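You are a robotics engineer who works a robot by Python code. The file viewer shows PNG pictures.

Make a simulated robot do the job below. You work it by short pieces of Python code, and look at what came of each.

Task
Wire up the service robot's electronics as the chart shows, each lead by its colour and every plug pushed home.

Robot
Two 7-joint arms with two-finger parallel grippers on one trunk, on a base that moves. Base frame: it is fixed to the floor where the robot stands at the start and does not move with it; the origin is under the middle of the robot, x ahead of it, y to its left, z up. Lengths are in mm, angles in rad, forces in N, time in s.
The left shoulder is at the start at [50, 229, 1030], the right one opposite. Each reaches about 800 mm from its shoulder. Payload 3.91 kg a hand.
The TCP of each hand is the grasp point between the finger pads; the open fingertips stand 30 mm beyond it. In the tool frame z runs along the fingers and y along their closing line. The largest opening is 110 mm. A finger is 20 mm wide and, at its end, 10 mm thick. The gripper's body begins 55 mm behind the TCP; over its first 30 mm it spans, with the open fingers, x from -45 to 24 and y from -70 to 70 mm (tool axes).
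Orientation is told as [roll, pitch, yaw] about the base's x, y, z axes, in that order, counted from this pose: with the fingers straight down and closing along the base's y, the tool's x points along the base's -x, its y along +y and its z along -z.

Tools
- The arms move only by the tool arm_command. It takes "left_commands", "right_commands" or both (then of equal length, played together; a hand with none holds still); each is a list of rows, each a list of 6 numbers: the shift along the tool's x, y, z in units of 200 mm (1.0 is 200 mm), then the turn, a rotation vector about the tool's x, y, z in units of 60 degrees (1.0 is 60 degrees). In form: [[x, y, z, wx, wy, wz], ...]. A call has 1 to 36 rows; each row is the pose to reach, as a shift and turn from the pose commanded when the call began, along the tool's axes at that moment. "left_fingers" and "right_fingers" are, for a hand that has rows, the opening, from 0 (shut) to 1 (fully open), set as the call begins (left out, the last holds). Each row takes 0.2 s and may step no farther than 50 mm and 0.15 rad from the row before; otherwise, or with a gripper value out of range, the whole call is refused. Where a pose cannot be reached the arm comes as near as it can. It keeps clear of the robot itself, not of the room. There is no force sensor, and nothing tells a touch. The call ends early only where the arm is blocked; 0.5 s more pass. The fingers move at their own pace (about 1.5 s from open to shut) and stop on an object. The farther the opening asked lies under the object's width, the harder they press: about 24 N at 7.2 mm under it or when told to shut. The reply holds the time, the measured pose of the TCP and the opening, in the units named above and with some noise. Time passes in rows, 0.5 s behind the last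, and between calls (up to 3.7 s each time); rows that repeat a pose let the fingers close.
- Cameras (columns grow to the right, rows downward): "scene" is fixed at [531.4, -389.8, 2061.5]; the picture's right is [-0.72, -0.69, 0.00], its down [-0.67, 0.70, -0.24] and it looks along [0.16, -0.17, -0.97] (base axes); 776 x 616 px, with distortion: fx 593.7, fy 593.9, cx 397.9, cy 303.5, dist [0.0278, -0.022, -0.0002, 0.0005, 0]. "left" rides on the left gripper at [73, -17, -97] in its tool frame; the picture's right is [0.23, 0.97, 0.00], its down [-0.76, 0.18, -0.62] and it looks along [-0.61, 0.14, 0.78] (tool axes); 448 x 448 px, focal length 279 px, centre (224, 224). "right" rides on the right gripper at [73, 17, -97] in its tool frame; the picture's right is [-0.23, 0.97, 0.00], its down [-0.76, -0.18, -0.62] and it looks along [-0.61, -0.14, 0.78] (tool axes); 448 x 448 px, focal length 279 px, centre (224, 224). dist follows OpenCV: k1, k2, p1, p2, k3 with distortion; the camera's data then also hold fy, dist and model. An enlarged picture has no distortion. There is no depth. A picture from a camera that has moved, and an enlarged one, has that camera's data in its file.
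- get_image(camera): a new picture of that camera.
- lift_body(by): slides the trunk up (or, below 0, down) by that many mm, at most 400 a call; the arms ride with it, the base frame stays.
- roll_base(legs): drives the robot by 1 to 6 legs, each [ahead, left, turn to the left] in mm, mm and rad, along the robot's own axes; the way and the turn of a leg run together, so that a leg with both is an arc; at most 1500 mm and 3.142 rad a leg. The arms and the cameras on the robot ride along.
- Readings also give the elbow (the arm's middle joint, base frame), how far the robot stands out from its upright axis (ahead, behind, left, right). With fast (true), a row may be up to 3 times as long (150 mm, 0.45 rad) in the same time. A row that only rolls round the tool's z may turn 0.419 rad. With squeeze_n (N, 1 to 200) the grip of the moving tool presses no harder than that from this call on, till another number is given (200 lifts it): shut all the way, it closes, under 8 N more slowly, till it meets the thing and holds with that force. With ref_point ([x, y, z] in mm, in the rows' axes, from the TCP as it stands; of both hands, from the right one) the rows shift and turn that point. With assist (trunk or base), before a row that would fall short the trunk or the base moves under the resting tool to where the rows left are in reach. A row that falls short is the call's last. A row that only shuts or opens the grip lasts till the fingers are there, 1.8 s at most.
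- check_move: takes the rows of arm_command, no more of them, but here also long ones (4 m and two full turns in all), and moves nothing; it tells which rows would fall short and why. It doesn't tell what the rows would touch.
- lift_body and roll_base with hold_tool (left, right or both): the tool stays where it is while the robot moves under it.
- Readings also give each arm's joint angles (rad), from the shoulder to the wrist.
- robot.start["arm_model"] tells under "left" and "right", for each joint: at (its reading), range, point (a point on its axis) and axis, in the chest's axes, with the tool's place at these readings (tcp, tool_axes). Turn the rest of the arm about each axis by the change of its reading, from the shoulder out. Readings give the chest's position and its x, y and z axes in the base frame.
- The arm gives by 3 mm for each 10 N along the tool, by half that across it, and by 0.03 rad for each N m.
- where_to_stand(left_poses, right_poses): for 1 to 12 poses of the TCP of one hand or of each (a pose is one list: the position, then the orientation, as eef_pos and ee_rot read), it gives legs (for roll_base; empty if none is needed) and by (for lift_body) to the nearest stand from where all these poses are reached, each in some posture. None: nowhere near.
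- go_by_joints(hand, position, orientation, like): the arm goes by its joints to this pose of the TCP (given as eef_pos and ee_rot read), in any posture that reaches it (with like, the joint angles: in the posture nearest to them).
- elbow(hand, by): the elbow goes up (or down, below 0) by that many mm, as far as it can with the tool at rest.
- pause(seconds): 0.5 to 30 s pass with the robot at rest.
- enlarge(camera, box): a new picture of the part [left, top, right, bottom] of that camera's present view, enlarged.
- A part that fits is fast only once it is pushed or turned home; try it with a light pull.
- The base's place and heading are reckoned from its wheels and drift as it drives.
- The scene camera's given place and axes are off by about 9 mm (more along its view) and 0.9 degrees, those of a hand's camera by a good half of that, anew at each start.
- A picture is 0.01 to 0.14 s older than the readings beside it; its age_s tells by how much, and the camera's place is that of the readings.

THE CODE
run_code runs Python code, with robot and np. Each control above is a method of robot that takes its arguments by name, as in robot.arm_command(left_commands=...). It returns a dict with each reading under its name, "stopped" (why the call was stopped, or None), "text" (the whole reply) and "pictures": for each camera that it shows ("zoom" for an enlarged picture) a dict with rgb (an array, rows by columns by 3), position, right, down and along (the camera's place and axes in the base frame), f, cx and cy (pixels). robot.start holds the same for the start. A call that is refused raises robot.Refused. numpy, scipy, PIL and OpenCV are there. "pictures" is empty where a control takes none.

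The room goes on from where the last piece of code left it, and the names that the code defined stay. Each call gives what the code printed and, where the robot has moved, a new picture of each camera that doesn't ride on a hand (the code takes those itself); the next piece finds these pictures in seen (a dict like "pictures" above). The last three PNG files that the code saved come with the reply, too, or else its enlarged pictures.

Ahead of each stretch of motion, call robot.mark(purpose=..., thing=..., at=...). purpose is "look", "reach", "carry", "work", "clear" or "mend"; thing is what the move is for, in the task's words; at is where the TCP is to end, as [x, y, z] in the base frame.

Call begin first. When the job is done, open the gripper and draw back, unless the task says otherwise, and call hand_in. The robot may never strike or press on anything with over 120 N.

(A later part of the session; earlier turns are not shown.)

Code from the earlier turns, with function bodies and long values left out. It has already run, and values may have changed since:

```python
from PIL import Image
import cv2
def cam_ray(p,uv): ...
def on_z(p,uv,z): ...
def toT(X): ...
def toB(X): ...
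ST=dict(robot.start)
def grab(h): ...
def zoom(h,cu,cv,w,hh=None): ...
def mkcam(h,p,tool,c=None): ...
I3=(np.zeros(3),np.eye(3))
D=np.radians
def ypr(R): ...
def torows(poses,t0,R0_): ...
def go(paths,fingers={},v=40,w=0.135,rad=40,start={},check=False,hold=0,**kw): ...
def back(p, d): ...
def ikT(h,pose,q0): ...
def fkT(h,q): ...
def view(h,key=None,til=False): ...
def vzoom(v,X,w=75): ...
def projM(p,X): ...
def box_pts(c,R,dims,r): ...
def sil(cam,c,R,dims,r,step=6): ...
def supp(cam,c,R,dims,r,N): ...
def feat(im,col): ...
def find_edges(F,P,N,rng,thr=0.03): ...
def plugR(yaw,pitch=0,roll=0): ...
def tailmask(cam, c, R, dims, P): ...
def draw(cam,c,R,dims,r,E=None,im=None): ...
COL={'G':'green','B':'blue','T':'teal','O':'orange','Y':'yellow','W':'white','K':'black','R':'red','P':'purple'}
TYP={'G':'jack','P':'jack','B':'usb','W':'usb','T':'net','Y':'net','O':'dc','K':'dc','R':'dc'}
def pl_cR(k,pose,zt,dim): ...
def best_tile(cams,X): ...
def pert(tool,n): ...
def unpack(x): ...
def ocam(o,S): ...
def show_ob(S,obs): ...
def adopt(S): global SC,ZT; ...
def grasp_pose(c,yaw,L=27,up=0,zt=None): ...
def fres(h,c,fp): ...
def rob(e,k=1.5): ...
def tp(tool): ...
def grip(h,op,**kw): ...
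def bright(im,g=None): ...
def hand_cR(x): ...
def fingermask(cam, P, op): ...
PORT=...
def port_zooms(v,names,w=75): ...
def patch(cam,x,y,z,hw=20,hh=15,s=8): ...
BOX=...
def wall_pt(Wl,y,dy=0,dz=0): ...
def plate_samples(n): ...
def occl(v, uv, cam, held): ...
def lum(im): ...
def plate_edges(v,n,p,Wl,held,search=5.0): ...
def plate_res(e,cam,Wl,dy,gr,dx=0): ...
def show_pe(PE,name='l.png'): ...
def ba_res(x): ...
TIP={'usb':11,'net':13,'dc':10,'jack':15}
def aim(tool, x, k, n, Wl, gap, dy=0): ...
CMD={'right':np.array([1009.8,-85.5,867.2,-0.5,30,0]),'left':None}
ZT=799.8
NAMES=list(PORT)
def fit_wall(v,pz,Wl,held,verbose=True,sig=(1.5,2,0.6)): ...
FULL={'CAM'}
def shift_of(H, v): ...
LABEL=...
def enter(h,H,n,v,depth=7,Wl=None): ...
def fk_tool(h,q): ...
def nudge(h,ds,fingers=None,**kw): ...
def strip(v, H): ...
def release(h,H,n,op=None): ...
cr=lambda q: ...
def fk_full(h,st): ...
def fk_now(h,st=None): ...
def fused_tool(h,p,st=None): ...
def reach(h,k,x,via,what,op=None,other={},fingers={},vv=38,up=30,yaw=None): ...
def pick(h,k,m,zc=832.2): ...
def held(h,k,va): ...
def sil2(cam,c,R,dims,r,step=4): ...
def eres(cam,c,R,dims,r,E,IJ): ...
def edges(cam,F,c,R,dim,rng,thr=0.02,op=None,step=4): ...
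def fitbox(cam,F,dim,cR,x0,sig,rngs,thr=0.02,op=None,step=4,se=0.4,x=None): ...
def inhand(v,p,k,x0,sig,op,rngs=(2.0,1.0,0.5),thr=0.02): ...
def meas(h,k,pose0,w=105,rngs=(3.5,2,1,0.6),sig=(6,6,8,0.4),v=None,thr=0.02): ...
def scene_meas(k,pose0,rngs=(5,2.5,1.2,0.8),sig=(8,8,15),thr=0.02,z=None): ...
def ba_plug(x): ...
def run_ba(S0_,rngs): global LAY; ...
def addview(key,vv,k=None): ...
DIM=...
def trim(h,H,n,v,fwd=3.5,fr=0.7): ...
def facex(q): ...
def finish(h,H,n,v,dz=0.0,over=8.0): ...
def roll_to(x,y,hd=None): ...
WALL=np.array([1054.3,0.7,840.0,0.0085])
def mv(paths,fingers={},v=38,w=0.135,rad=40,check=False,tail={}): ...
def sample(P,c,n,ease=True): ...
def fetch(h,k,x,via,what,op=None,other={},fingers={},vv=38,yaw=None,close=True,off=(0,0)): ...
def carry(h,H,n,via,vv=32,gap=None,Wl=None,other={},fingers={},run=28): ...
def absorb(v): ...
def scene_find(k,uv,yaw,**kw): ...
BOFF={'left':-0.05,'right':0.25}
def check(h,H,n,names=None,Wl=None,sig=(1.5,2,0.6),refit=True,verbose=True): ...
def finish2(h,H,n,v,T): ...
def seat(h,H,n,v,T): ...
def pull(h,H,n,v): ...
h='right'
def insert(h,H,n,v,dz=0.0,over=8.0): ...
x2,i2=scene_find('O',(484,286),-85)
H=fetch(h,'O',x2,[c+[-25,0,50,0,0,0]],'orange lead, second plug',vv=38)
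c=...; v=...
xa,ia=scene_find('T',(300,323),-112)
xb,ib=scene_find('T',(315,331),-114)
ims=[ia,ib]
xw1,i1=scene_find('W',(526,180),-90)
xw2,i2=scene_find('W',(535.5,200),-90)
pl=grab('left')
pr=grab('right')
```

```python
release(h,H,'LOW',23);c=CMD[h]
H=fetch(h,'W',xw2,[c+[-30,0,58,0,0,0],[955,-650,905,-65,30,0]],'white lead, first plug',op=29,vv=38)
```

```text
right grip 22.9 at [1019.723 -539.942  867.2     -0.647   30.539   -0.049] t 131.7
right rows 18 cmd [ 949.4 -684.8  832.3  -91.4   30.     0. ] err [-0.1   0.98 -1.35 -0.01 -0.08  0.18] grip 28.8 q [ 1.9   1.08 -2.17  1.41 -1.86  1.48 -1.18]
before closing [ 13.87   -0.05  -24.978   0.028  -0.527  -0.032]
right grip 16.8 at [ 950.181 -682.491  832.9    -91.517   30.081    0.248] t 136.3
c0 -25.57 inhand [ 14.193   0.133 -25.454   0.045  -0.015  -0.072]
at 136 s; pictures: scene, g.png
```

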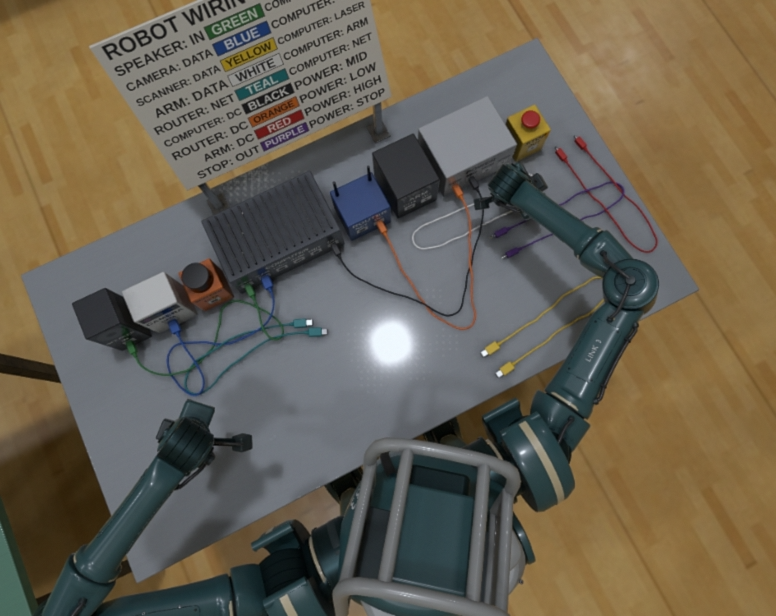

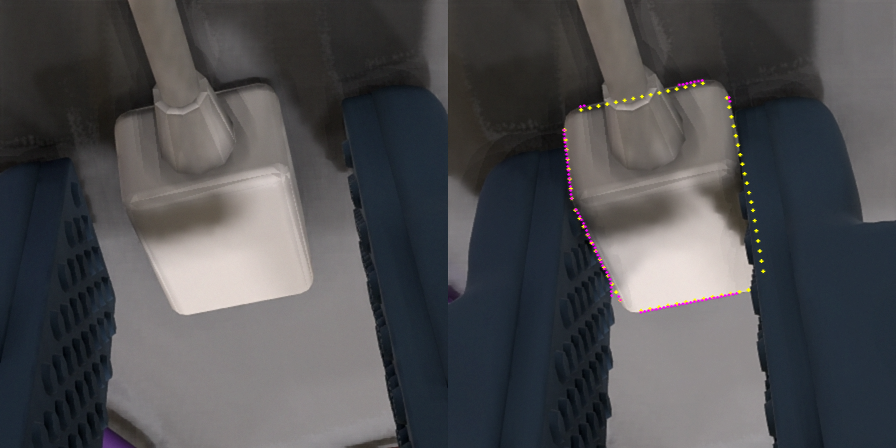

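```python
c=CMD[h]
v=carry(h,H,'ADATA',[c+[-4,8,80,14,0,0],[925,-490,915,-22,30,0]])
```

```text
right rows 19 cmd [1005.6 -431.4  865.4   -0.4   30.     0. ] err [-0.35 -0.62 -0.06 -0.22  0.13  0.  ] grip 16.8 q [ 1.95  0.97 -2.06  1.83 -1.85  1.02 -2.16]
wall [1053.322    0.086  839.446    0.004] by {5: -0.08} [('ADATA', 32, 0.2), ('ADC', 21, 0.2)]
inhand [ 14.01   0.24 -25.3 ] to go [18.73 -0.51 -0.77  0.4  -0.08 -0.02] | face gap 18.7 err [-0.55 -0.48  0.06]
at 140 s; pictures: scene, l.png
```

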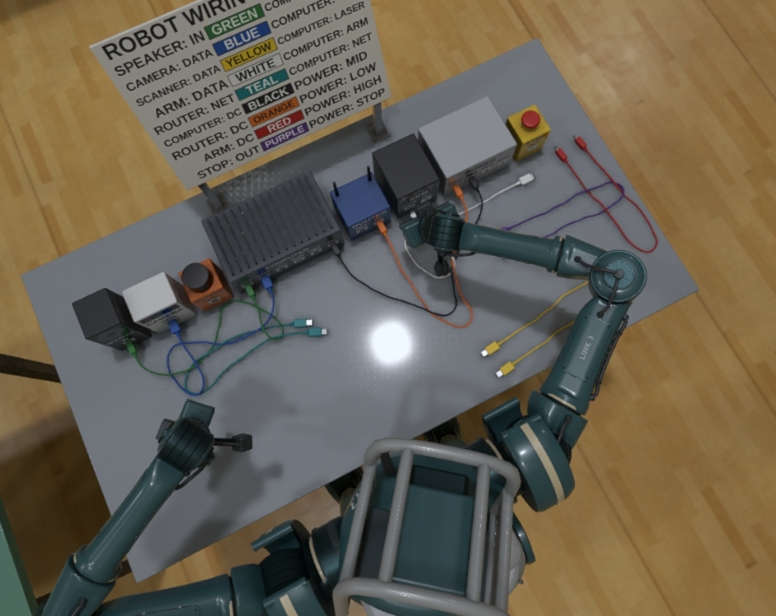

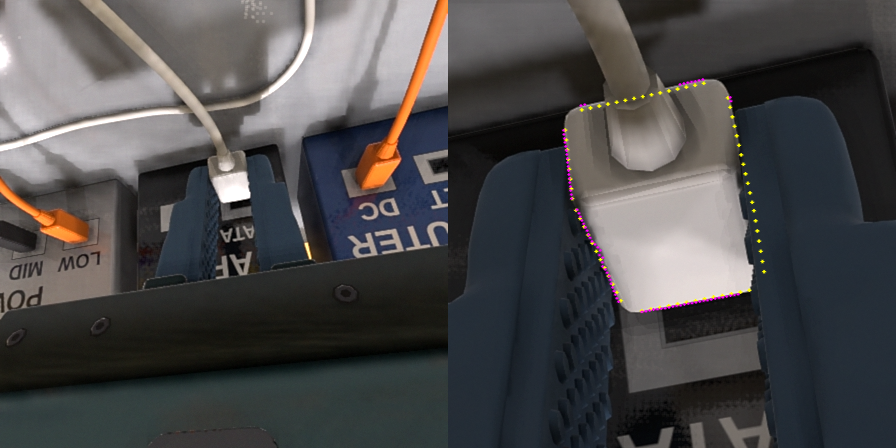

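```python
w,ok=finish(h,H,'ADATA',v,dz=0.2)
xw1,i1=scene_find('W',(526,180),-90)
z=zoom('scene',490,220,129);Image.fromarray(bright(z['rgb'])).save('x1.png')
```

```text
right cmd [1018.3 -431.9  864.9   -0.1   30.     0. ] fk err [-1.55  0.04  0.77 -0.1  -0.17 -0.02] grip 16.8 
right cmd [1032.3 -431.9  864.9   -0.1   30.     0. ] fk err [-8.44  0.75  2.58 -0.01 -0.9  -0.03] grip 16.8 
inhand [ 13.85   0.25 -25.33] to go [ 2.23 -1.43 -2.06  0.09  0.94  0.02] | face gap 2.67 err [-8.29  0.63  2.05]
right cmd [1034.8 -431.9  864.9   -0.1   30.     0. ] fk err [-11.12   0.2    1.91  -0.11  -1.3   -0.02] grip 16.8 
inhand [ 13.83   0.24 -25.32] to go [ 1.8  -1.19 -2.08  0.01  1.29  0.03] | face gap 2.4 err [-11.21   0.33   1.8 ]
   strip (5.8, 8.85) (5.8, 8.8) advance -0.59
right cmd [1037.3 -431.9  864.9   -0.1   30.     0. ] fk err [-13.14   0.33   1.92  -0.3   -1.76  -0.19] grip 17.0 
inhand [ 13.66   0.23 -25.27] to go [ 1.06 -1.36 -1.95  0.28  1.83  0.21] | face gap 1.92 err [-12.86   0.23   1.63]
   strip (5.8, 8.8) (5.8, 8.9) advance 0.6
seated True
right cmd [1021.6 -431.9  865.4   -0.1   30.     0. ] fk err [ 1.8  -0.31 -0.62 -0.21 -0.06 -0.11] grip 16.9 
inhand [ 13.69   0.24 -25.29] to go [ 1.73 -1.11 -0.76  0.12  0.    0.11] | face gap 1.73 err [ 1.98 -0.17 -0.6 ]
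strip (5.8, 8.9) -> (5.8, 9.15) face x 1023.57 -> 1023.55
holds True
W scene [1000.898 -698.984  -89.862]
at 144 s; pictures: scene, l.png, x1.png
```

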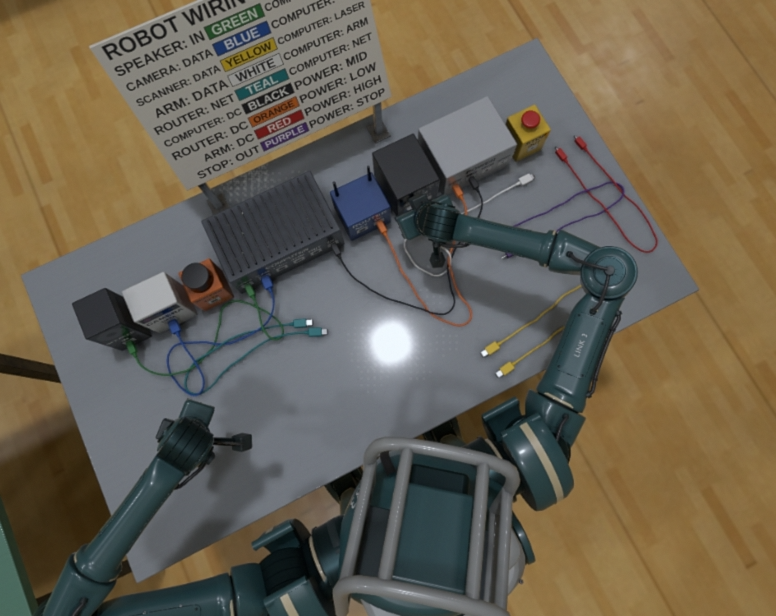

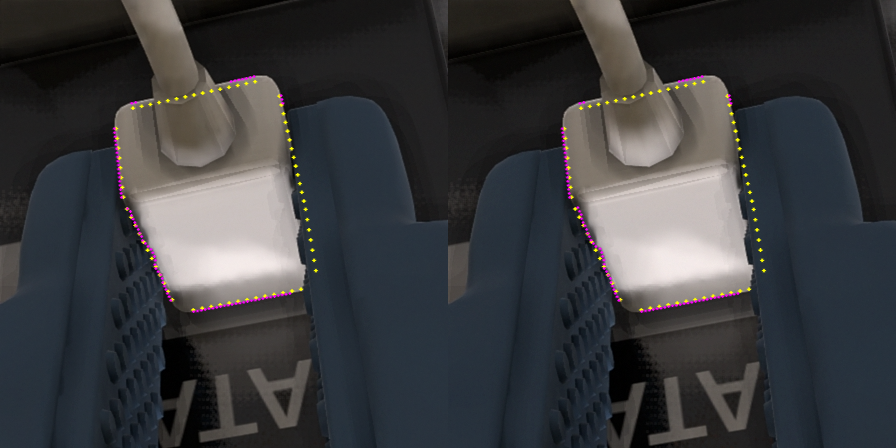

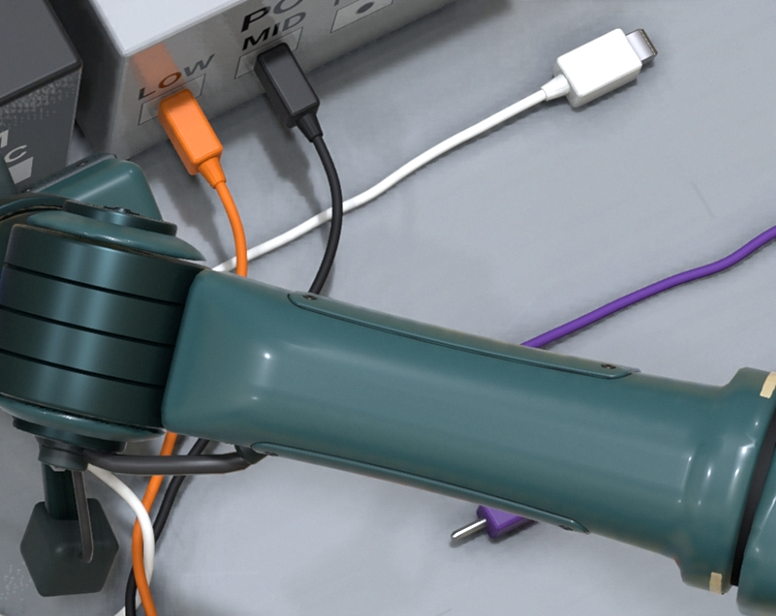

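```python
def seat(h,H,n,v,T):
    nudge(h,[[T*f,0,0] for f in(0.22,0.46,0.7,0.88,1)])
    w0=check(h,H,n,Wl=v['W'],sig=(1,1,0.6),verbose=False);s0=strip(w0,H)
    for i in range(2):
        nudge(h,[[2.5,0,0]])
        w=check(h,H,n,Wl=v['W'],sig=(1,1,0.6),verbose=False);s1=strip(w,H);e=w['est']-CMD[h];gap=w['d'][0]+27*D(w['d'][4])
        adv=facex(w)-facex(w0);print('   strip',s0,s1,'advance',round(adv,2));Image.fromarray(np.hstack([w0['ic'],w['ic']])).save('l.png')
        if (adv<1.1 and gap<1.0) or (adv<1.5 and gap<3.2 and s1[1]-s1[0]<3.8 and s0[1]-s1[1]<0.4): return w,True
        if e[0]<-12.5: break
        w0,s0=w,s1
    return w,False
release(h,H,'ADATA',28);c=CMD[h]
gp=grasp_pose(xw1,xw1[2],27.4);gp[2]=832.8;gp[0]-=18
P={h:[c+[-30,0,62,0,0,0],[965,-620,925,-72,30,0],gp+[0,0,60,0,0,0],gp+[0,0,9,0,0,0]]};tl={h:[gp+[0,0,3,0,0,0],gp]}
print(mv(P,check=True,tail=tl,rad=30))
robot.mark(purpose='reach',thing='white lead, second plug',at=list(map(float,toB(gp[:3]))))
mv(P,{h:61},v=36,rad=30,tail=tl)
va=view(h);t,R=va['tool'];va['z']=vzoom(va,t+R@[0,16,26],130)
xa,ia=inhand(va,va['z'],'W',[13.6,18,ZT+6.25-tp(va['tool'])[2],0,0,0],np.array([4,4,0.15,0.1,5,0.3]),61,rngs=(3,1.5,0.6));print(xa)
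Image.fromarray(np.hstack([bright(va['full']['rgb']),ia])).save('g.png')
```

```text
right grip 28.0 at [1021.144 -430.362  866.1     -0.189   30.252   -0.049] t 145.0
every row is in reach
right rows 19 cmd [ 982.9 -685.4  832.8  -89.9   30.     0. ] err [ 0.83 -0.4  -0.63  0.1  -0.17  0.44] grip 61.0 q [ 1.83  0.98 -2.12  1.24 -1.84  1.44 -1.27]
[ 12.585  17.249 -25.694   0.021  -0.139   0.017]
at 149 s; pictures: scene, g.png
```

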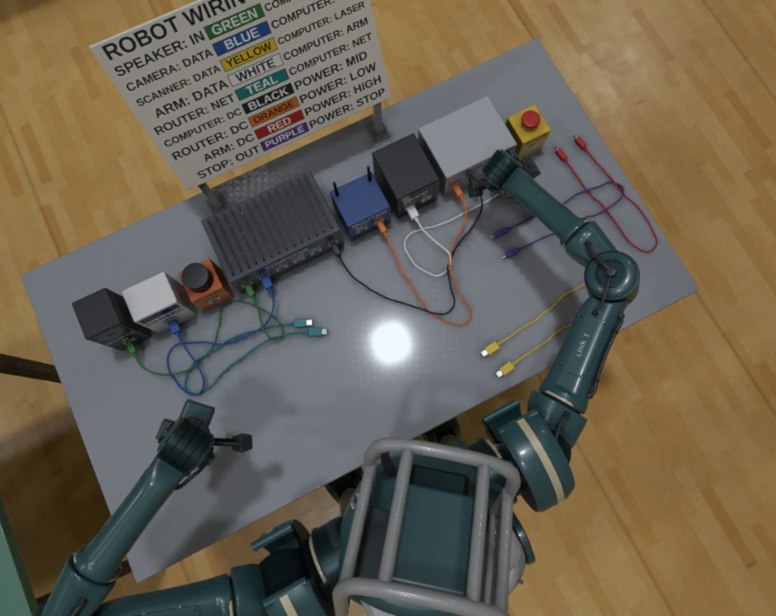

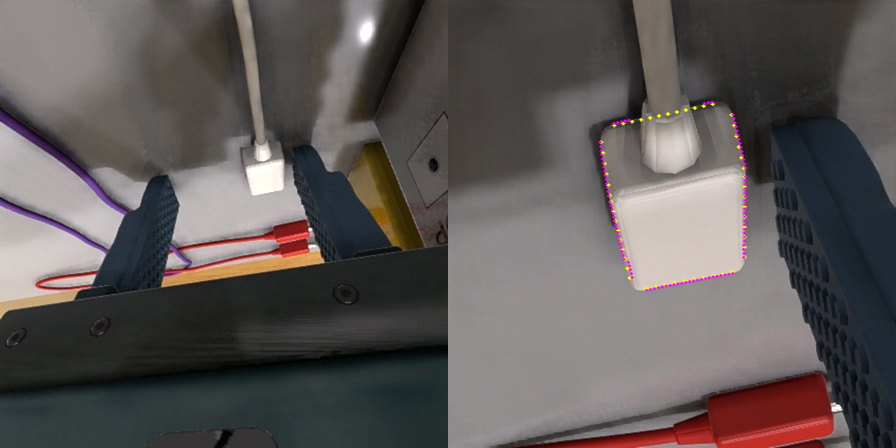

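```python
grip(h,0);H=held(h,'W',va);print(H['ok'])
```

```text
right grip 17.0 at [ 984.032 -685.002  832.3    -89.772   29.795    0.398] t 150.2
c0 -26.23 inhand [  6.977   0.046 -26.051   0.044   0.141   0.061]
False
at 150 s; pictures: scene, g.png
```

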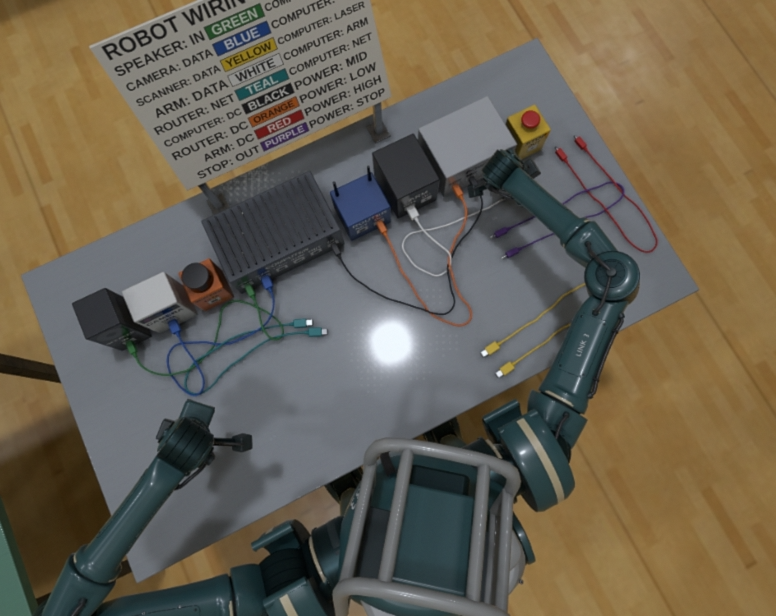

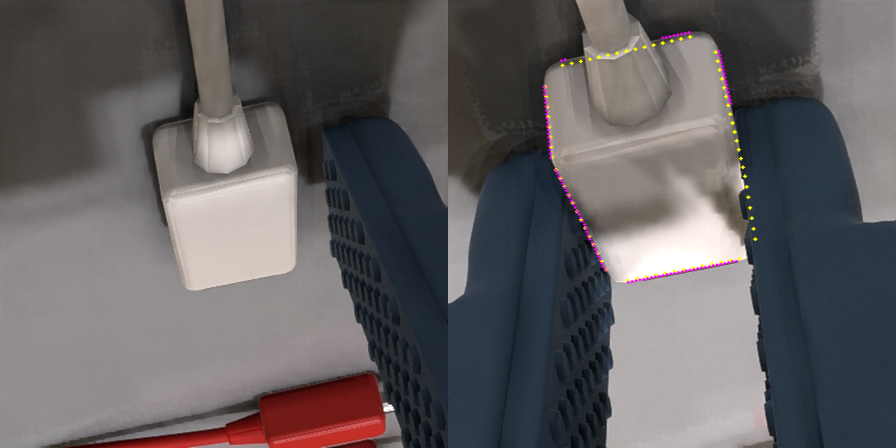

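```python
robot.mark(purpose='mend',thing='grip the white plug further back',at=list(map(float,toB(CMD[h][:3]+[0,7,0]))))
nudge(h,[[0,0,0],[0,0,0],[0,2.5,0],[0,5.8,-0.2],[0,7.2,-0.3]],fingers=24)
va=view(h);t,R=va['tool'];va['z']=vzoom(va,t+R@[0,0,26],100)
xa,ia=inhand(va,va['z'],'W',[13.6,0,ZT+6.25-tp(va['tool'])[2],0,0,0],np.array([4,4,0.15,0.1,5,0.3]),24,rngs=(3,1.5,0.6));print(xa)
Image.fromarray(ia).save('l.png')
if abs(xa[0]-14)<2:
    grip(h,0);H=held(h,'W',va);print(H['ok'])
```

```text
right cmd [ 982.9 -678.2  832.5  -89.9   30.     0. ] fk err [-0.13  0.35  1.04  0.19 -0.17  0.52] grip 24.0 
[ 11.558   1.593 -26.744   0.034   0.848   0.013]
at 152 s; pictures: scene, l.png
```

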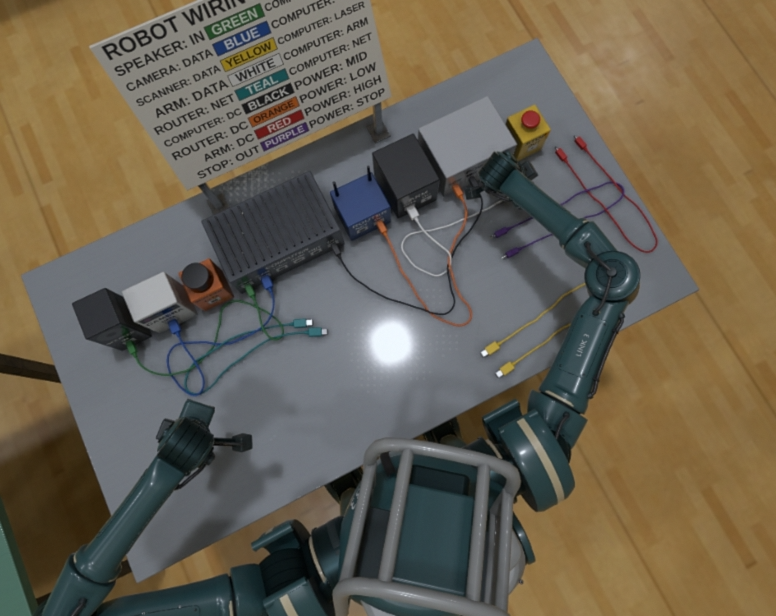

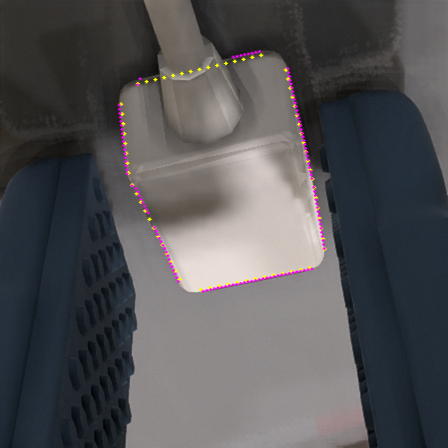

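```python
nudge(h,[[1.3,2.6,-0.3]])
va=view(h);t,R=va['tool'];va['z']=vzoom(va,t+R@[0,0,26],100)
grip(h,0);H=held(h,'W',va);print(H['ok'])
if H['ok']:
    c=CMD[h]
    v=carry(h,H,'ARM',[c+[-25,10,75,6,0,0],[905,-540,925,-50,30,0],[905,-270,915,-15,30,0],[955,-178,895,-3,30,0]],run=16)
```

```text
right cmd [ 984.2 -675.6  832.2  -89.9   30.     0. ] fk err [-0.32 -0.33  0.39  0.06 -0.18  0.57] grip 24.0 
right grip 16.8 at [ 983.271 -675.305  832.     -89.772   29.795    0.398] t 152.8
c0 -26.19 inhand [ 15.041  -0.133 -26.078   0.034   0.2    -0.065]
True
right rows 26 cmd [1006.4 -166.4  866.1   -0.4   30.     0. ] err [ 1.28 -0.06 -0.07 -0.04  0.06  0.  ] grip 16.8 q [ 1.83  0.25 -1.9   1.58 -1.85  1.2  -1.7 ]
wall [1054.727    0.385  839.691    0.008] by {3: -0.0, 4: 0.06} [('LASER', 87, 0.8), ('ARM', 30, 0.4), ('NET', 23, 0.2), ('RNET', 108, 0.6)]
inhand [ 14.5    0.21 -25.84] to go [17.73 -0.59 -0.7  -0.01 -0.04  0.07] | face gap 17.71 err [ 0.98 -0.08  0.14]
at 158 s; pictures: scene, g.png, l.png
```

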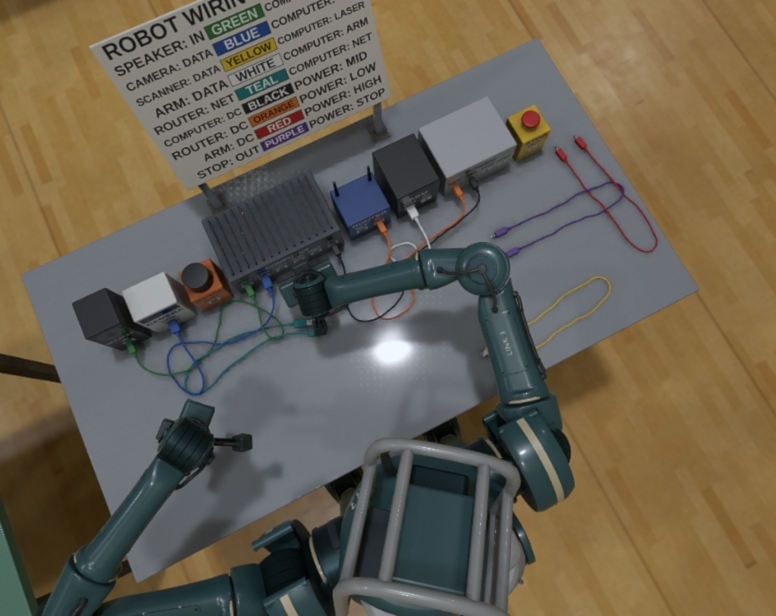

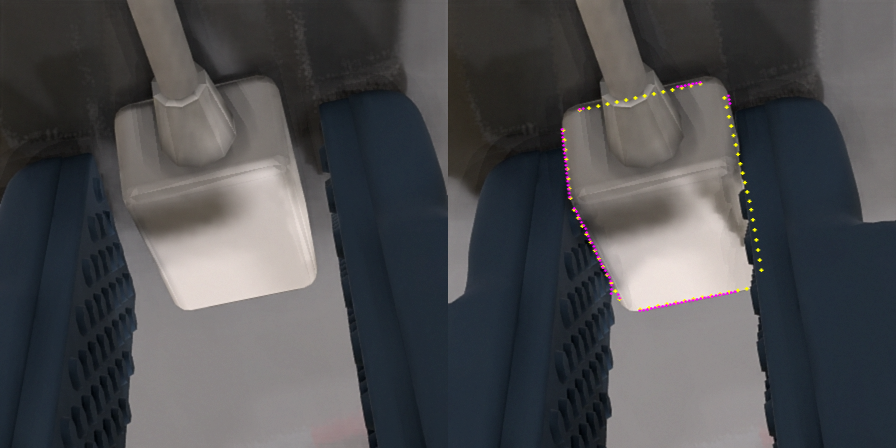

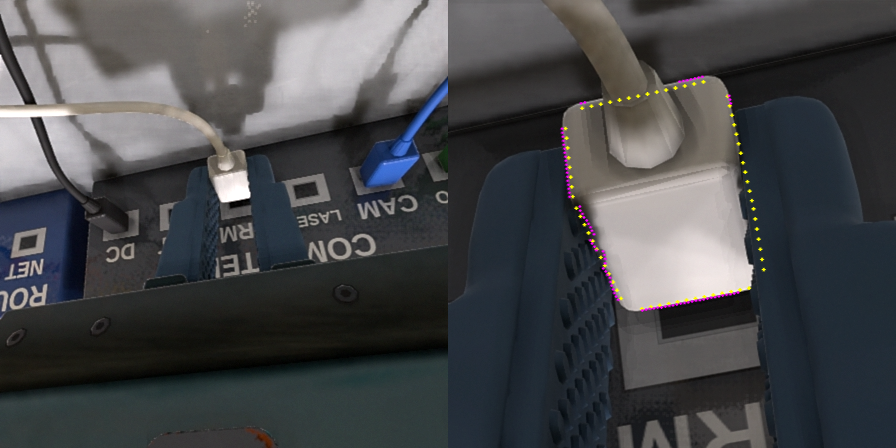

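```python
z=zoom('scene',410,250,194);Image.fromarray(bright(z['rgb'])).save('x1.png')
pl=grab('left');Image.fromarray(bright(pl['rgb'])).save('l.png')
```

```text
at 158 s; pictures: x1.png, l.png
```

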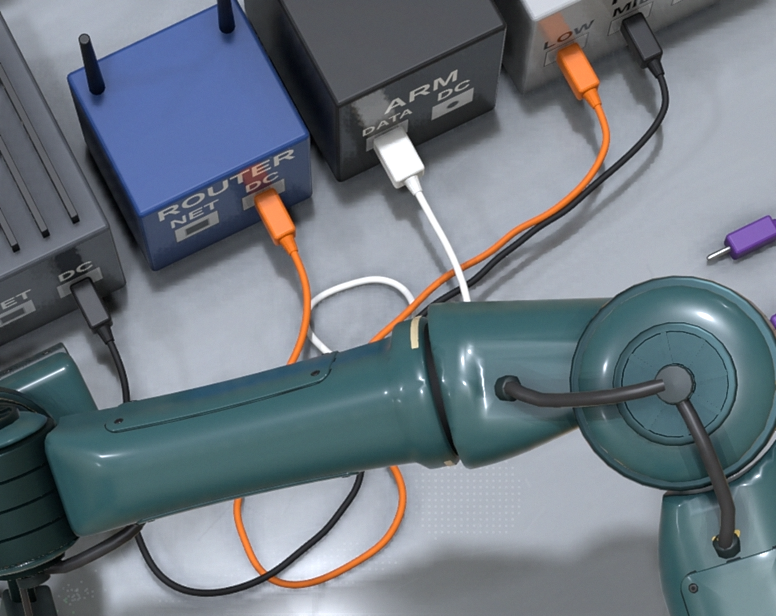

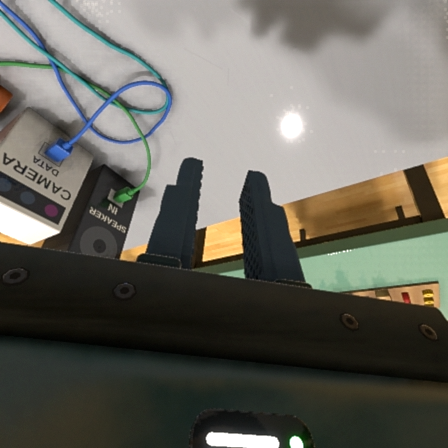

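```python
w,ok=finish(h,H,'ARM',v,dz=0.0)
```

```text
right cmd [1018.2 -167.   865.4   -0.4   30.     0. ] fk err [ 0.55  0.2  -0.01  0.08 -0.13 -0.07] grip 16.8 
right cmd [1032.2 -167.   865.4   -0.4   30.     0. ] fk err [-7.38  2.13 -0.26  0.15 -0.84 -0.02] grip 16.8 
inhand [ 14.22   0.21 -25.86] to go [-0.76 -0.37 -0.16 -0.12  0.79 -0.01] | face gap -0.39 err [-7.05  1.65 -0.  ]
right cmd [1034.7 -167.   865.4   -0.4   30.     0. ] fk err [-9.45  2.06  0.37  0.   -1.06 -0.02] grip 16.8 
inhand [ 14.24   0.21 -25.87] to go [-0.9  -0.3  -0.28 -0.21  1.03 -0.01] | face gap -0.41 err [-9.17  1.76  0.36]
   strip (5.75, 9.0) (5.75, 8.95) advance 0.27
seated True
right cmd [1023.  -167.   865.1   -0.4   30.     0. ] fk err [ 3.14 -1.01  1.35 -0.03  0.45  0.22] grip 16.8 
inhand [ 14.23   0.21 -25.86] to go [-0.28 -0.2   0.49 -0.15 -0.39 -0.23] | face gap -0.46 err [ 2.8  -0.61  0.86]
strip (5.75, 8.95) -> (5.7, 9.15) face x 1025.0 -> 1025.98
holds False
at 162 s; pictures: scene, l.png
```

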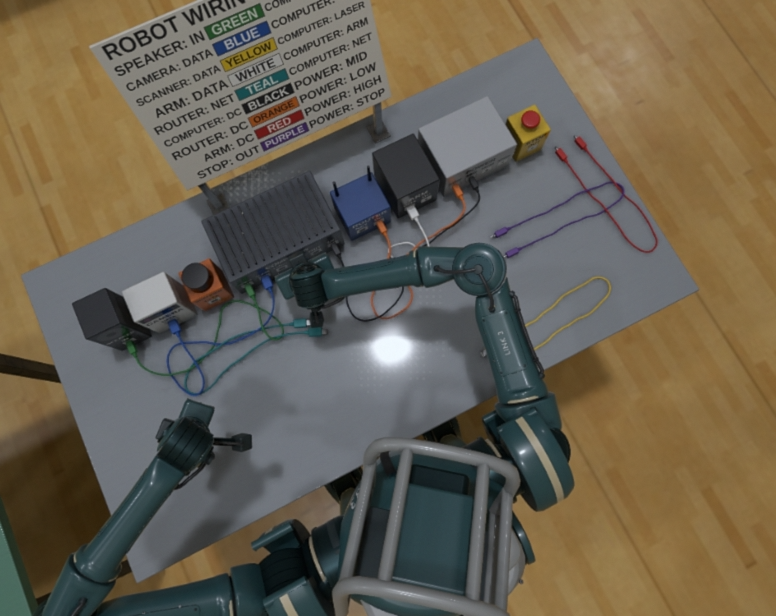

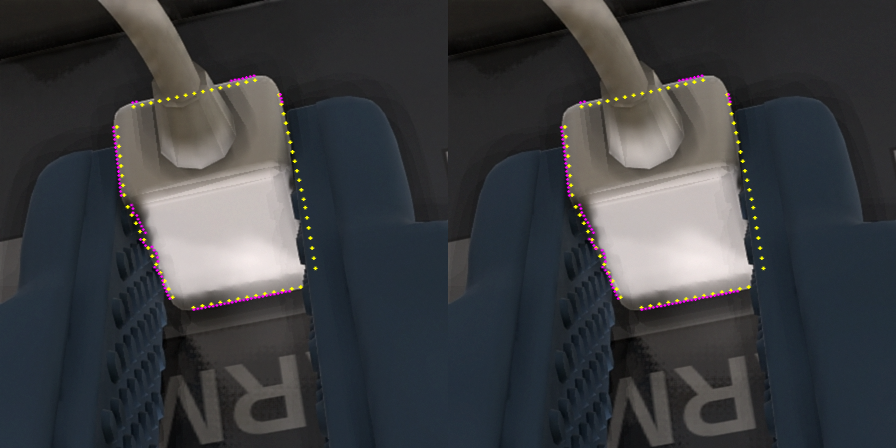

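```python
def finish(h,H,n,v,dz=0.0,over=8.0):
    w,ok=insert(h,H,n,v,dz,over);print('seated',ok)
    if ok:
        w2=pull(h,H,n,w);Image.fromarray(np.hstack([w['ic'],w2['ic']])).save('l.png');ok=facex(w2)-facex(w)>-1.2 and strip(w2,H)[1]-strip(w,H)[1]<0.65;print('holds',ok)
    return w,ok
release(h,H,'ARM',27);c=CMD[h]
gp=grasp_pose(xa_:=np.array([935.8,-107.9,-112.5]),-112.5,27.4)
print(mv({h:[c+[-28,0,58,0,0,0],gp+[0,0,55,0,0,0],gp]},check=True))
```

```text
right grip 26.8 at [1023.154 -166.338  866.4     -0.416   30.367    0.247] t 162.6
right hand would fall short: row 18, 19 (row 18: joint 2, 6 at its end (1 is at the shoulder); short by 7.0 mm and 0.0 rad; no clear posture reaches the last pose from here; it does with the base 100.0 mm ahead and 0.0 to the left; it does with the tool turned by [0.192, -0.175, 0.0] rad about the base axes; with assist the robot looks for a place from which the rows are in reach)
at 163 s; pictures: scene
```

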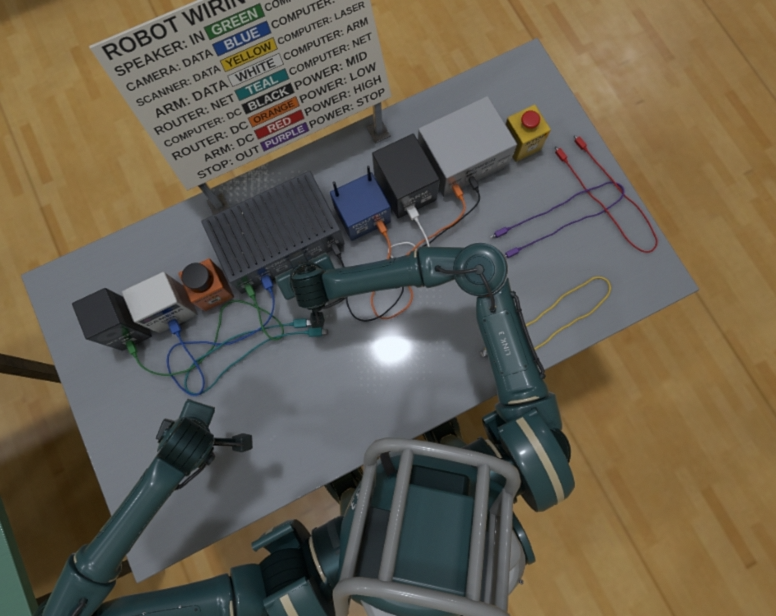

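```python
robot.mark(purpose='reach',thing='teal lead, first plug',at=list(map(float,toB(gp[:3]))))
mv({h:[c+[-28,0,58,0,0,0],[945,-175,915,-60,30,0]]},fingers={h:28},v=38)
roll_to(456,-75)
m=reach(h,'T',[935.8,-107.9,-112.5],[],'teal lead, first plug',op=28,up=26)
```

```text
right rows 11 cmd [ 945. -175.  915.  -60.   30.    0.] err [ 0.98 -0.91 -0.25 -0.35  0.24  0.42] grip 28.0 q [ 1.93  0.04 -1.87  1.42 -1.54  1.74 -0.78]
leg [-1.699 75.574  0.   ] base [455.759 -81.495] -0.333 None
right rows 9 cmd [ 941.   -95.3  858.  -112.5   30.     0. ] err [-0.3   0.09 -1.04 -0.37 -0.26  0.32] grip 28.0 q [ 1.8  -0.14 -2.04  0.96 -1.18  1.82 -0.18]
T pose [ 935.269 -108.261 -114.507   -0.589] tool err [ 0.279  0.248 -0.504]
at 169 s; pictures: scene, l.png
```

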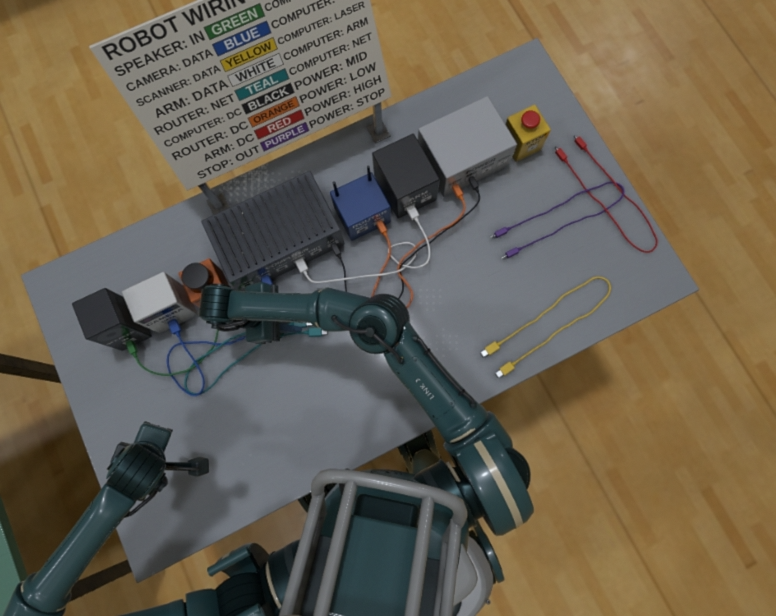

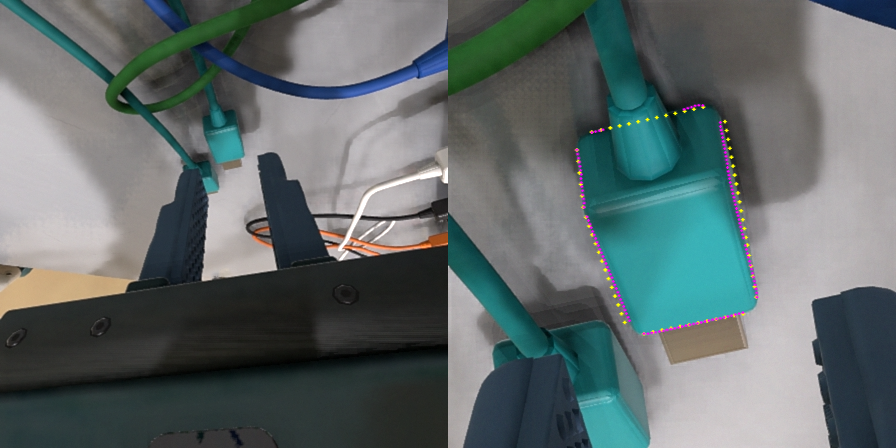

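```python
DIM['net']=np.array([27.5,17.8,12.6])
m=meas(h,'T',m['x'],v=m)
cam=mkcam('right',m['z'],m['tool']);Rp=plugR(m['x'][2]);c=toB([m['x'][0],m['x'][1],800])
for uv in[(8,237),(40,280),(80,335)]: print([(Rp.T@(on_z(cam,uv,800+hh)-c)).round(1) for hh in(4,6,9)])
cam=mkcam('right',m['full'],m['tool'])
for uv in[(140,107),(160,130),(180,155)]: print([(Rp.T@(on_z(cam,uv,800+hh)-c)).round(1) for hh in(4,6,9)])
print((Rp.T@(on_z(mkcam('right',m['z'],m['tool']),(160,322),801)-c)).round(1))
```

```text
T pose [ 935.289 -108.176 -113.687   -0.466] tool err [ 0.279  0.248 -0.504]
[array([ -4.3, -27.4,   4. ]), array([ -6.6, -26.7,   6. ]), array([-10.1, -25.5,   9. ])]
[array([  5.5, -26.5,   4. ]), array([  2.9, -25.7,   6. ]), array([ -0.8, -24.6,   9. ])]
[array([ 19.6, -25.2,   4. ]), array([ 16.8, -24.4,   6. ]), array([ 12.6, -23.4,   9. ])]
[array([-32. , -33.6,   4. ]), array([-33.8, -32.7,   6. ]), array([-36.5, -31.4,   9. ])]
[array([-15.1, -31. ,   4. ]), array([-17.2, -30.1,   6. ]), array([-20.4, -28.9,   9. ])]
[array([  8.2, -28.3,   4. ]), array([  5.6, -27.5,   6. ]), array([  1.8, -26.3,   9. ])]
[ 24.8 -14.    1. ]
at 169 s; pictures: 706_zoom.png
```

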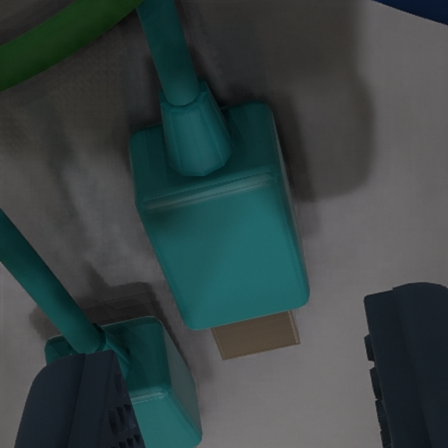

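```python
l=np.array([-np.sin(D(m['x'][2])),np.cos(D(m['x'][2]))]);m['x'][:2]+=2.6*l
H=pick(h,'T',m,zc=832.8);print(H['ok'])
```

```text
right cmd [ 942.9  -97.   832.8 -113.3   30.     0. ] fk err [ 0.36 -1.12 -0.37 -0.22 -0.36  0.36] grip 28.1 
right grip 17.1 at [ 942.863  -97.796  834.1   -113.463   29.737    0.249] t 170.5
c0 -26.75 inhand [ 14.513   0.244 -26.69    0.039  -0.359  -0.085]
True
at 171 s; pictures: scene, g.png
```

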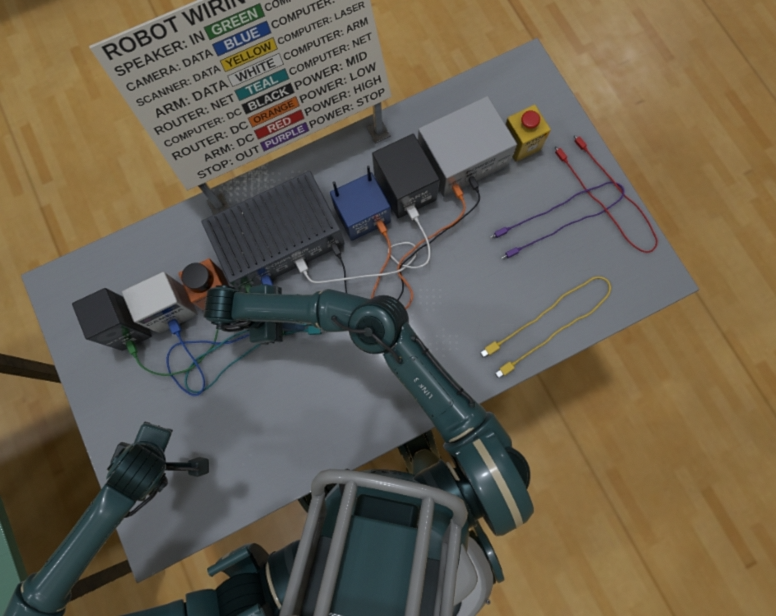

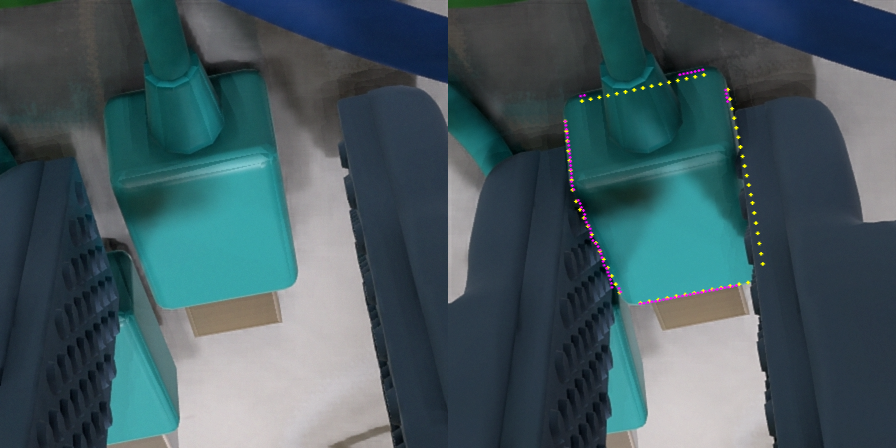

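```python
TIP['net']=13.5
def carry2(h,H,n,via,vv=30,other={},fingers={}):
    k=H['k'];tg=aim(None,H['x'],k,n,WALL,TIP[TYP[k[0]]]+6.5);f=lambda s,z=0:tg+[-s,0,z,0,0,0]
    P={h:via+[f(22,26),f(8,5)],**other};tl={h:[f(5,1.2),f(2.8,0.2),f(1.2),f(0)]};txt=mv(P,check=True,v=vv,rad=25,tail=tl)
    if not txt.startswith('every'): print(txt);return None
    robot.mark(purpose='carry',thing=f"{COL[k[0]]} plug to {LABEL[n]}",at=list(map(float,toB(aim(None,H['x'],k,n,WALL,0)[:3]))))
    mv(P,fingers,v=vv,rad=25,tail=tl)
    v=check(h,H,n,sig=(2,2,0.5))
    Image.fromarray(np.hstack([bright(v['full']['rgb']),v['ic']])).save('l.png');return v
c=CMD[h]
v=carry2(h,H,'NET',[c+[-4,-16,30,5,0,0],[945,-190,895,-45,30,0]])
```

```text
right rows 22 cmd [1004.7 -206.6  866.7   -0.4   30.     0. ] err [ 0.98 -1.66  0.97 -0.59  0.43  0.11] grip 17.1 q [ 1.97  0.55 -2.09  1.78 -1.84  1.04 -1.78]
wall [1054.32    -0.526  840.158    0.007] by {3: -0.0, 4: 0.05} [('LASER', 108, 0.6), ('NET', 32, 0.4), ('RNET', 108, 0.6)]
inhand [ 14.45   0.45 -26.65] to go [18.68 -0.26 -0.77  0.47 -0.44 -0.09] | face gap 18.47 err [ 1.26 -1.4   0.89]
at 175 s; pictures: scene, l.png
```

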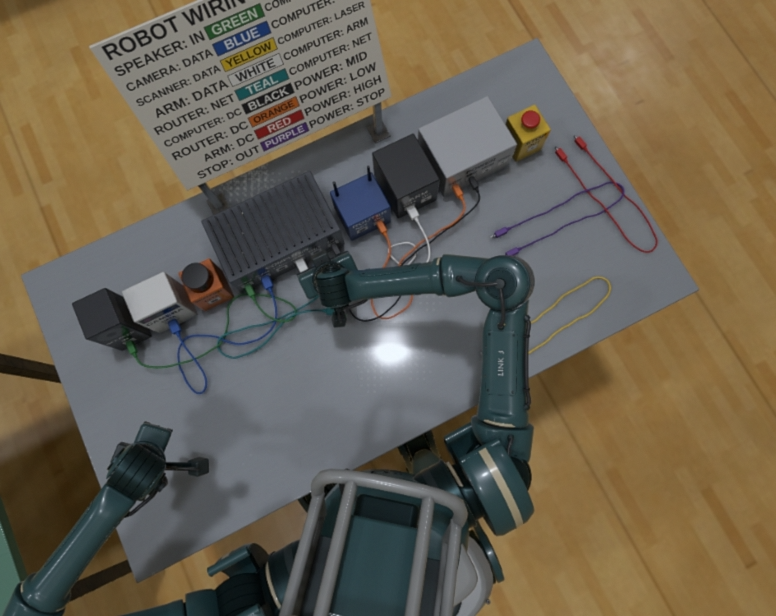

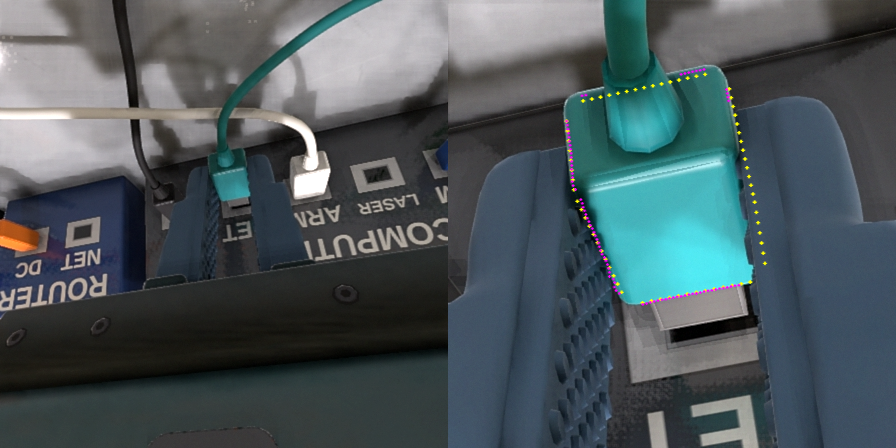

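```python
x0=H['x'].copy();x0[1]=0.25;x0[3:]=0
xp,ip=inhand(v,v['z'],'T',x0,np.array([2,0.25,0.25,4,0.15,0.15]),17.1,rngs=(1.5,0.8,0.5));print(xp)
cam=mkcam(h,v['z'],I3);c,R=hand_cR(xp);ip=ip.copy()
for a_,b_,c_ in[(13.75+12,6,4),(13.75+12,-6,4),(13.75+13.5,5,3),(13.75+13.5,-5,3)]:
    u=projM(cam,c+R@[a_,b_,c_])[0];cv2.circle(ip,(int(u[0]),int(u[1])),2,(255,0,0),-1)
Image.fromarray(ip).save('l.png')
def aim2(x,k,n,Wl,gap,dy=0):
    # level the plug itself
    dim=DIM[TYP[k[0]]];c,Rp=hand_cR(x);Rw=plugR(-np.degrees(Wl[3]));Rt=Rw@Rp.T
    return np.r_[toT(wall_pt(Wl,PORT[n],dy)-Rw[:,0]*gap-Rt@(c+Rp[:,0]*dim[0]/2)),ypr(Rt)]
print(aim(None,xp,'T','NET',v['W'],0)-v['est'],aim2(xp,'T','NET',v['W'],0)-v['est'])
```

```text
[ 14.149   0.422 -26.88    3.23   -0.063  -0.015]
[19.012 -0.235 -1.831  0.468 -0.438 -0.09 ] [20.512 -0.293  0.231  0.531 -3.668 -0.071]
at 175 s; pictures: l.png
```

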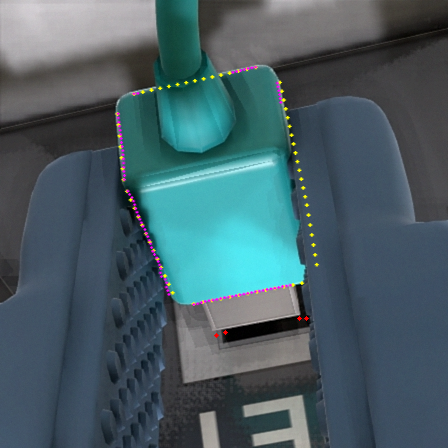

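```python
def check(h,H,n,names=None,Wl=None,sig=(1.5,2,0.6),refit=True,verbose=True):
    k=H['k'];Wl=WALL if Wl is None else Wl
    if names is None: names=[q for q in NAMES if abs(PORT[q]-PORT[n])<175 and q not in FULL]
    v=view(h);t,R=v['tool'];v['z']=vzoom(v,t+R@[0,0,26],100);v['pz']=port_zooms(v,names,90)
    x0=H['x'].copy();x0[1]=BOFF[h];x0[3:]=0;x0[3]=H.get('pitch',0)
    x,ic=inhand(v,v['z'],k,x0,np.array([1.0,0.05 if k[0] in 'KW' else 0.25,0.15,0.1,0.15,0.15]),ST[h+'_gripper_width'],rngs=(1.0,0.5))
    W2,by,est,pe=fit_wall(v,v['pz'],Wl,(x,DIM[TYP[k[0]]]),verbose,sig)
    x[4:]=0;tg=aim2(x,k,n,W2,0,by[BOX[n]]);d=tg-est
    if verbose: print('free pitch',inhand(v,v['z'],k,x,np.array([2,0.25,0.25,4,0.15,0.15]),ST[h+'_gripper_width'],rngs=(1.2,0.6))[0][:4].round(2))
    print('inhand',x[:3].round(2),'to go',d.round(2),'| face gap',round(d[0]+27*D(d[4]),2),'err',(est-CMD[h])[:3].round(2))
    v.update(x=x,ic=ic,W=W2,by=by,est=est,d=d,pe=pe);return v
H['pitch']=2.6;H['x']=np.array([14.2,0.25,-26.85,2.6,0,0])
nudge(h,[[1.8,-0.1,-0.2,0.2,-1.6,0],[3.3,-0.1,-0.2,0.4,-2.8,0]])
v=check(h,H,'NET',Wl=v['W'],sig=(2,2,0.5));Image.fromarray(v['ic']).save('g.png')
if abs(v['d'][1])<1.3 and abs(v['d'][2])<1.3: w,ok=finish(h,H,'NET',v)
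```

```text
right cmd [1008.  -206.7  866.5    0.    27.2    0. ] fk err [ 0.88 -1.68  1.28 -0.48  0.47  0.3 ] grip 17.1 
wall [1054.103    0.072  840.329    0.008] by {3: 0.0, 4: 0.14} [('LASER', 108, 0.7), ('NET', 34, 0.5), ('RNET', 108, 0.7)]
free pitch [ 14.32   0.4  -26.99   3.47]
inhand [ 14.21   0.43 -26.87] to go [17.05  0.58  0.26 -0.03 -0.28 -0.36] | face gap 16.92 err [ 0.65 -1.53  1.08]
right cmd [1017.5 -206.1  866.7    0.    27.2    0. ] fk err [-0.99 -1.42  1.6  -0.42  0.27  0.28] grip 17.1 
right cmd [1033.  -206.1  866.7    0.    27.2    0. ] fk err [-8.27 -0.18  0.55 -0.3  -0.56 -0.23] grip 17.1 
inhand [ 14.04   0.43 -26.93] to go [-0.02 -0.75 -0.5  -0.17  0.78  0.15] | face gap 0.35 err [-8.08 -0.11  0.89]
right cmd [1035.5 -206.1  866.7    0.    27.2    0. ] fk err [-10.4    0.21   0.79  -0.33  -0.8   -0.33] grip 17.1 
inhand [ 14.02   0.42 -26.93] to go [-0.1  -0.8  -0.67 -0.12  1.01  0.26] | face gap 0.38 err [-10.38   0.31   1.21]
   strip (5.4, 9.05) (5.4, 8.95) advance 0.09
seated True
right cmd [1022.8 -206.1  867.     0.    27.2    0. ] fk err [ 1.94 -1.25 -0.19 -0.32  0.7  -0.02] grip 17.1 
inhand [ 14.04   0.43 -26.93] to go [ 0.71 -0.62  0.13 -0.14 -0.46  0.03] | face gap 0.49 err [ 2.15 -1.32 -0.02]
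strip (5.4, 8.95) -> (5.4, 9.25) face x 1023.47 -> 1023.93
holds True
at 180 s; pictures: scene, g.png, l.png
```

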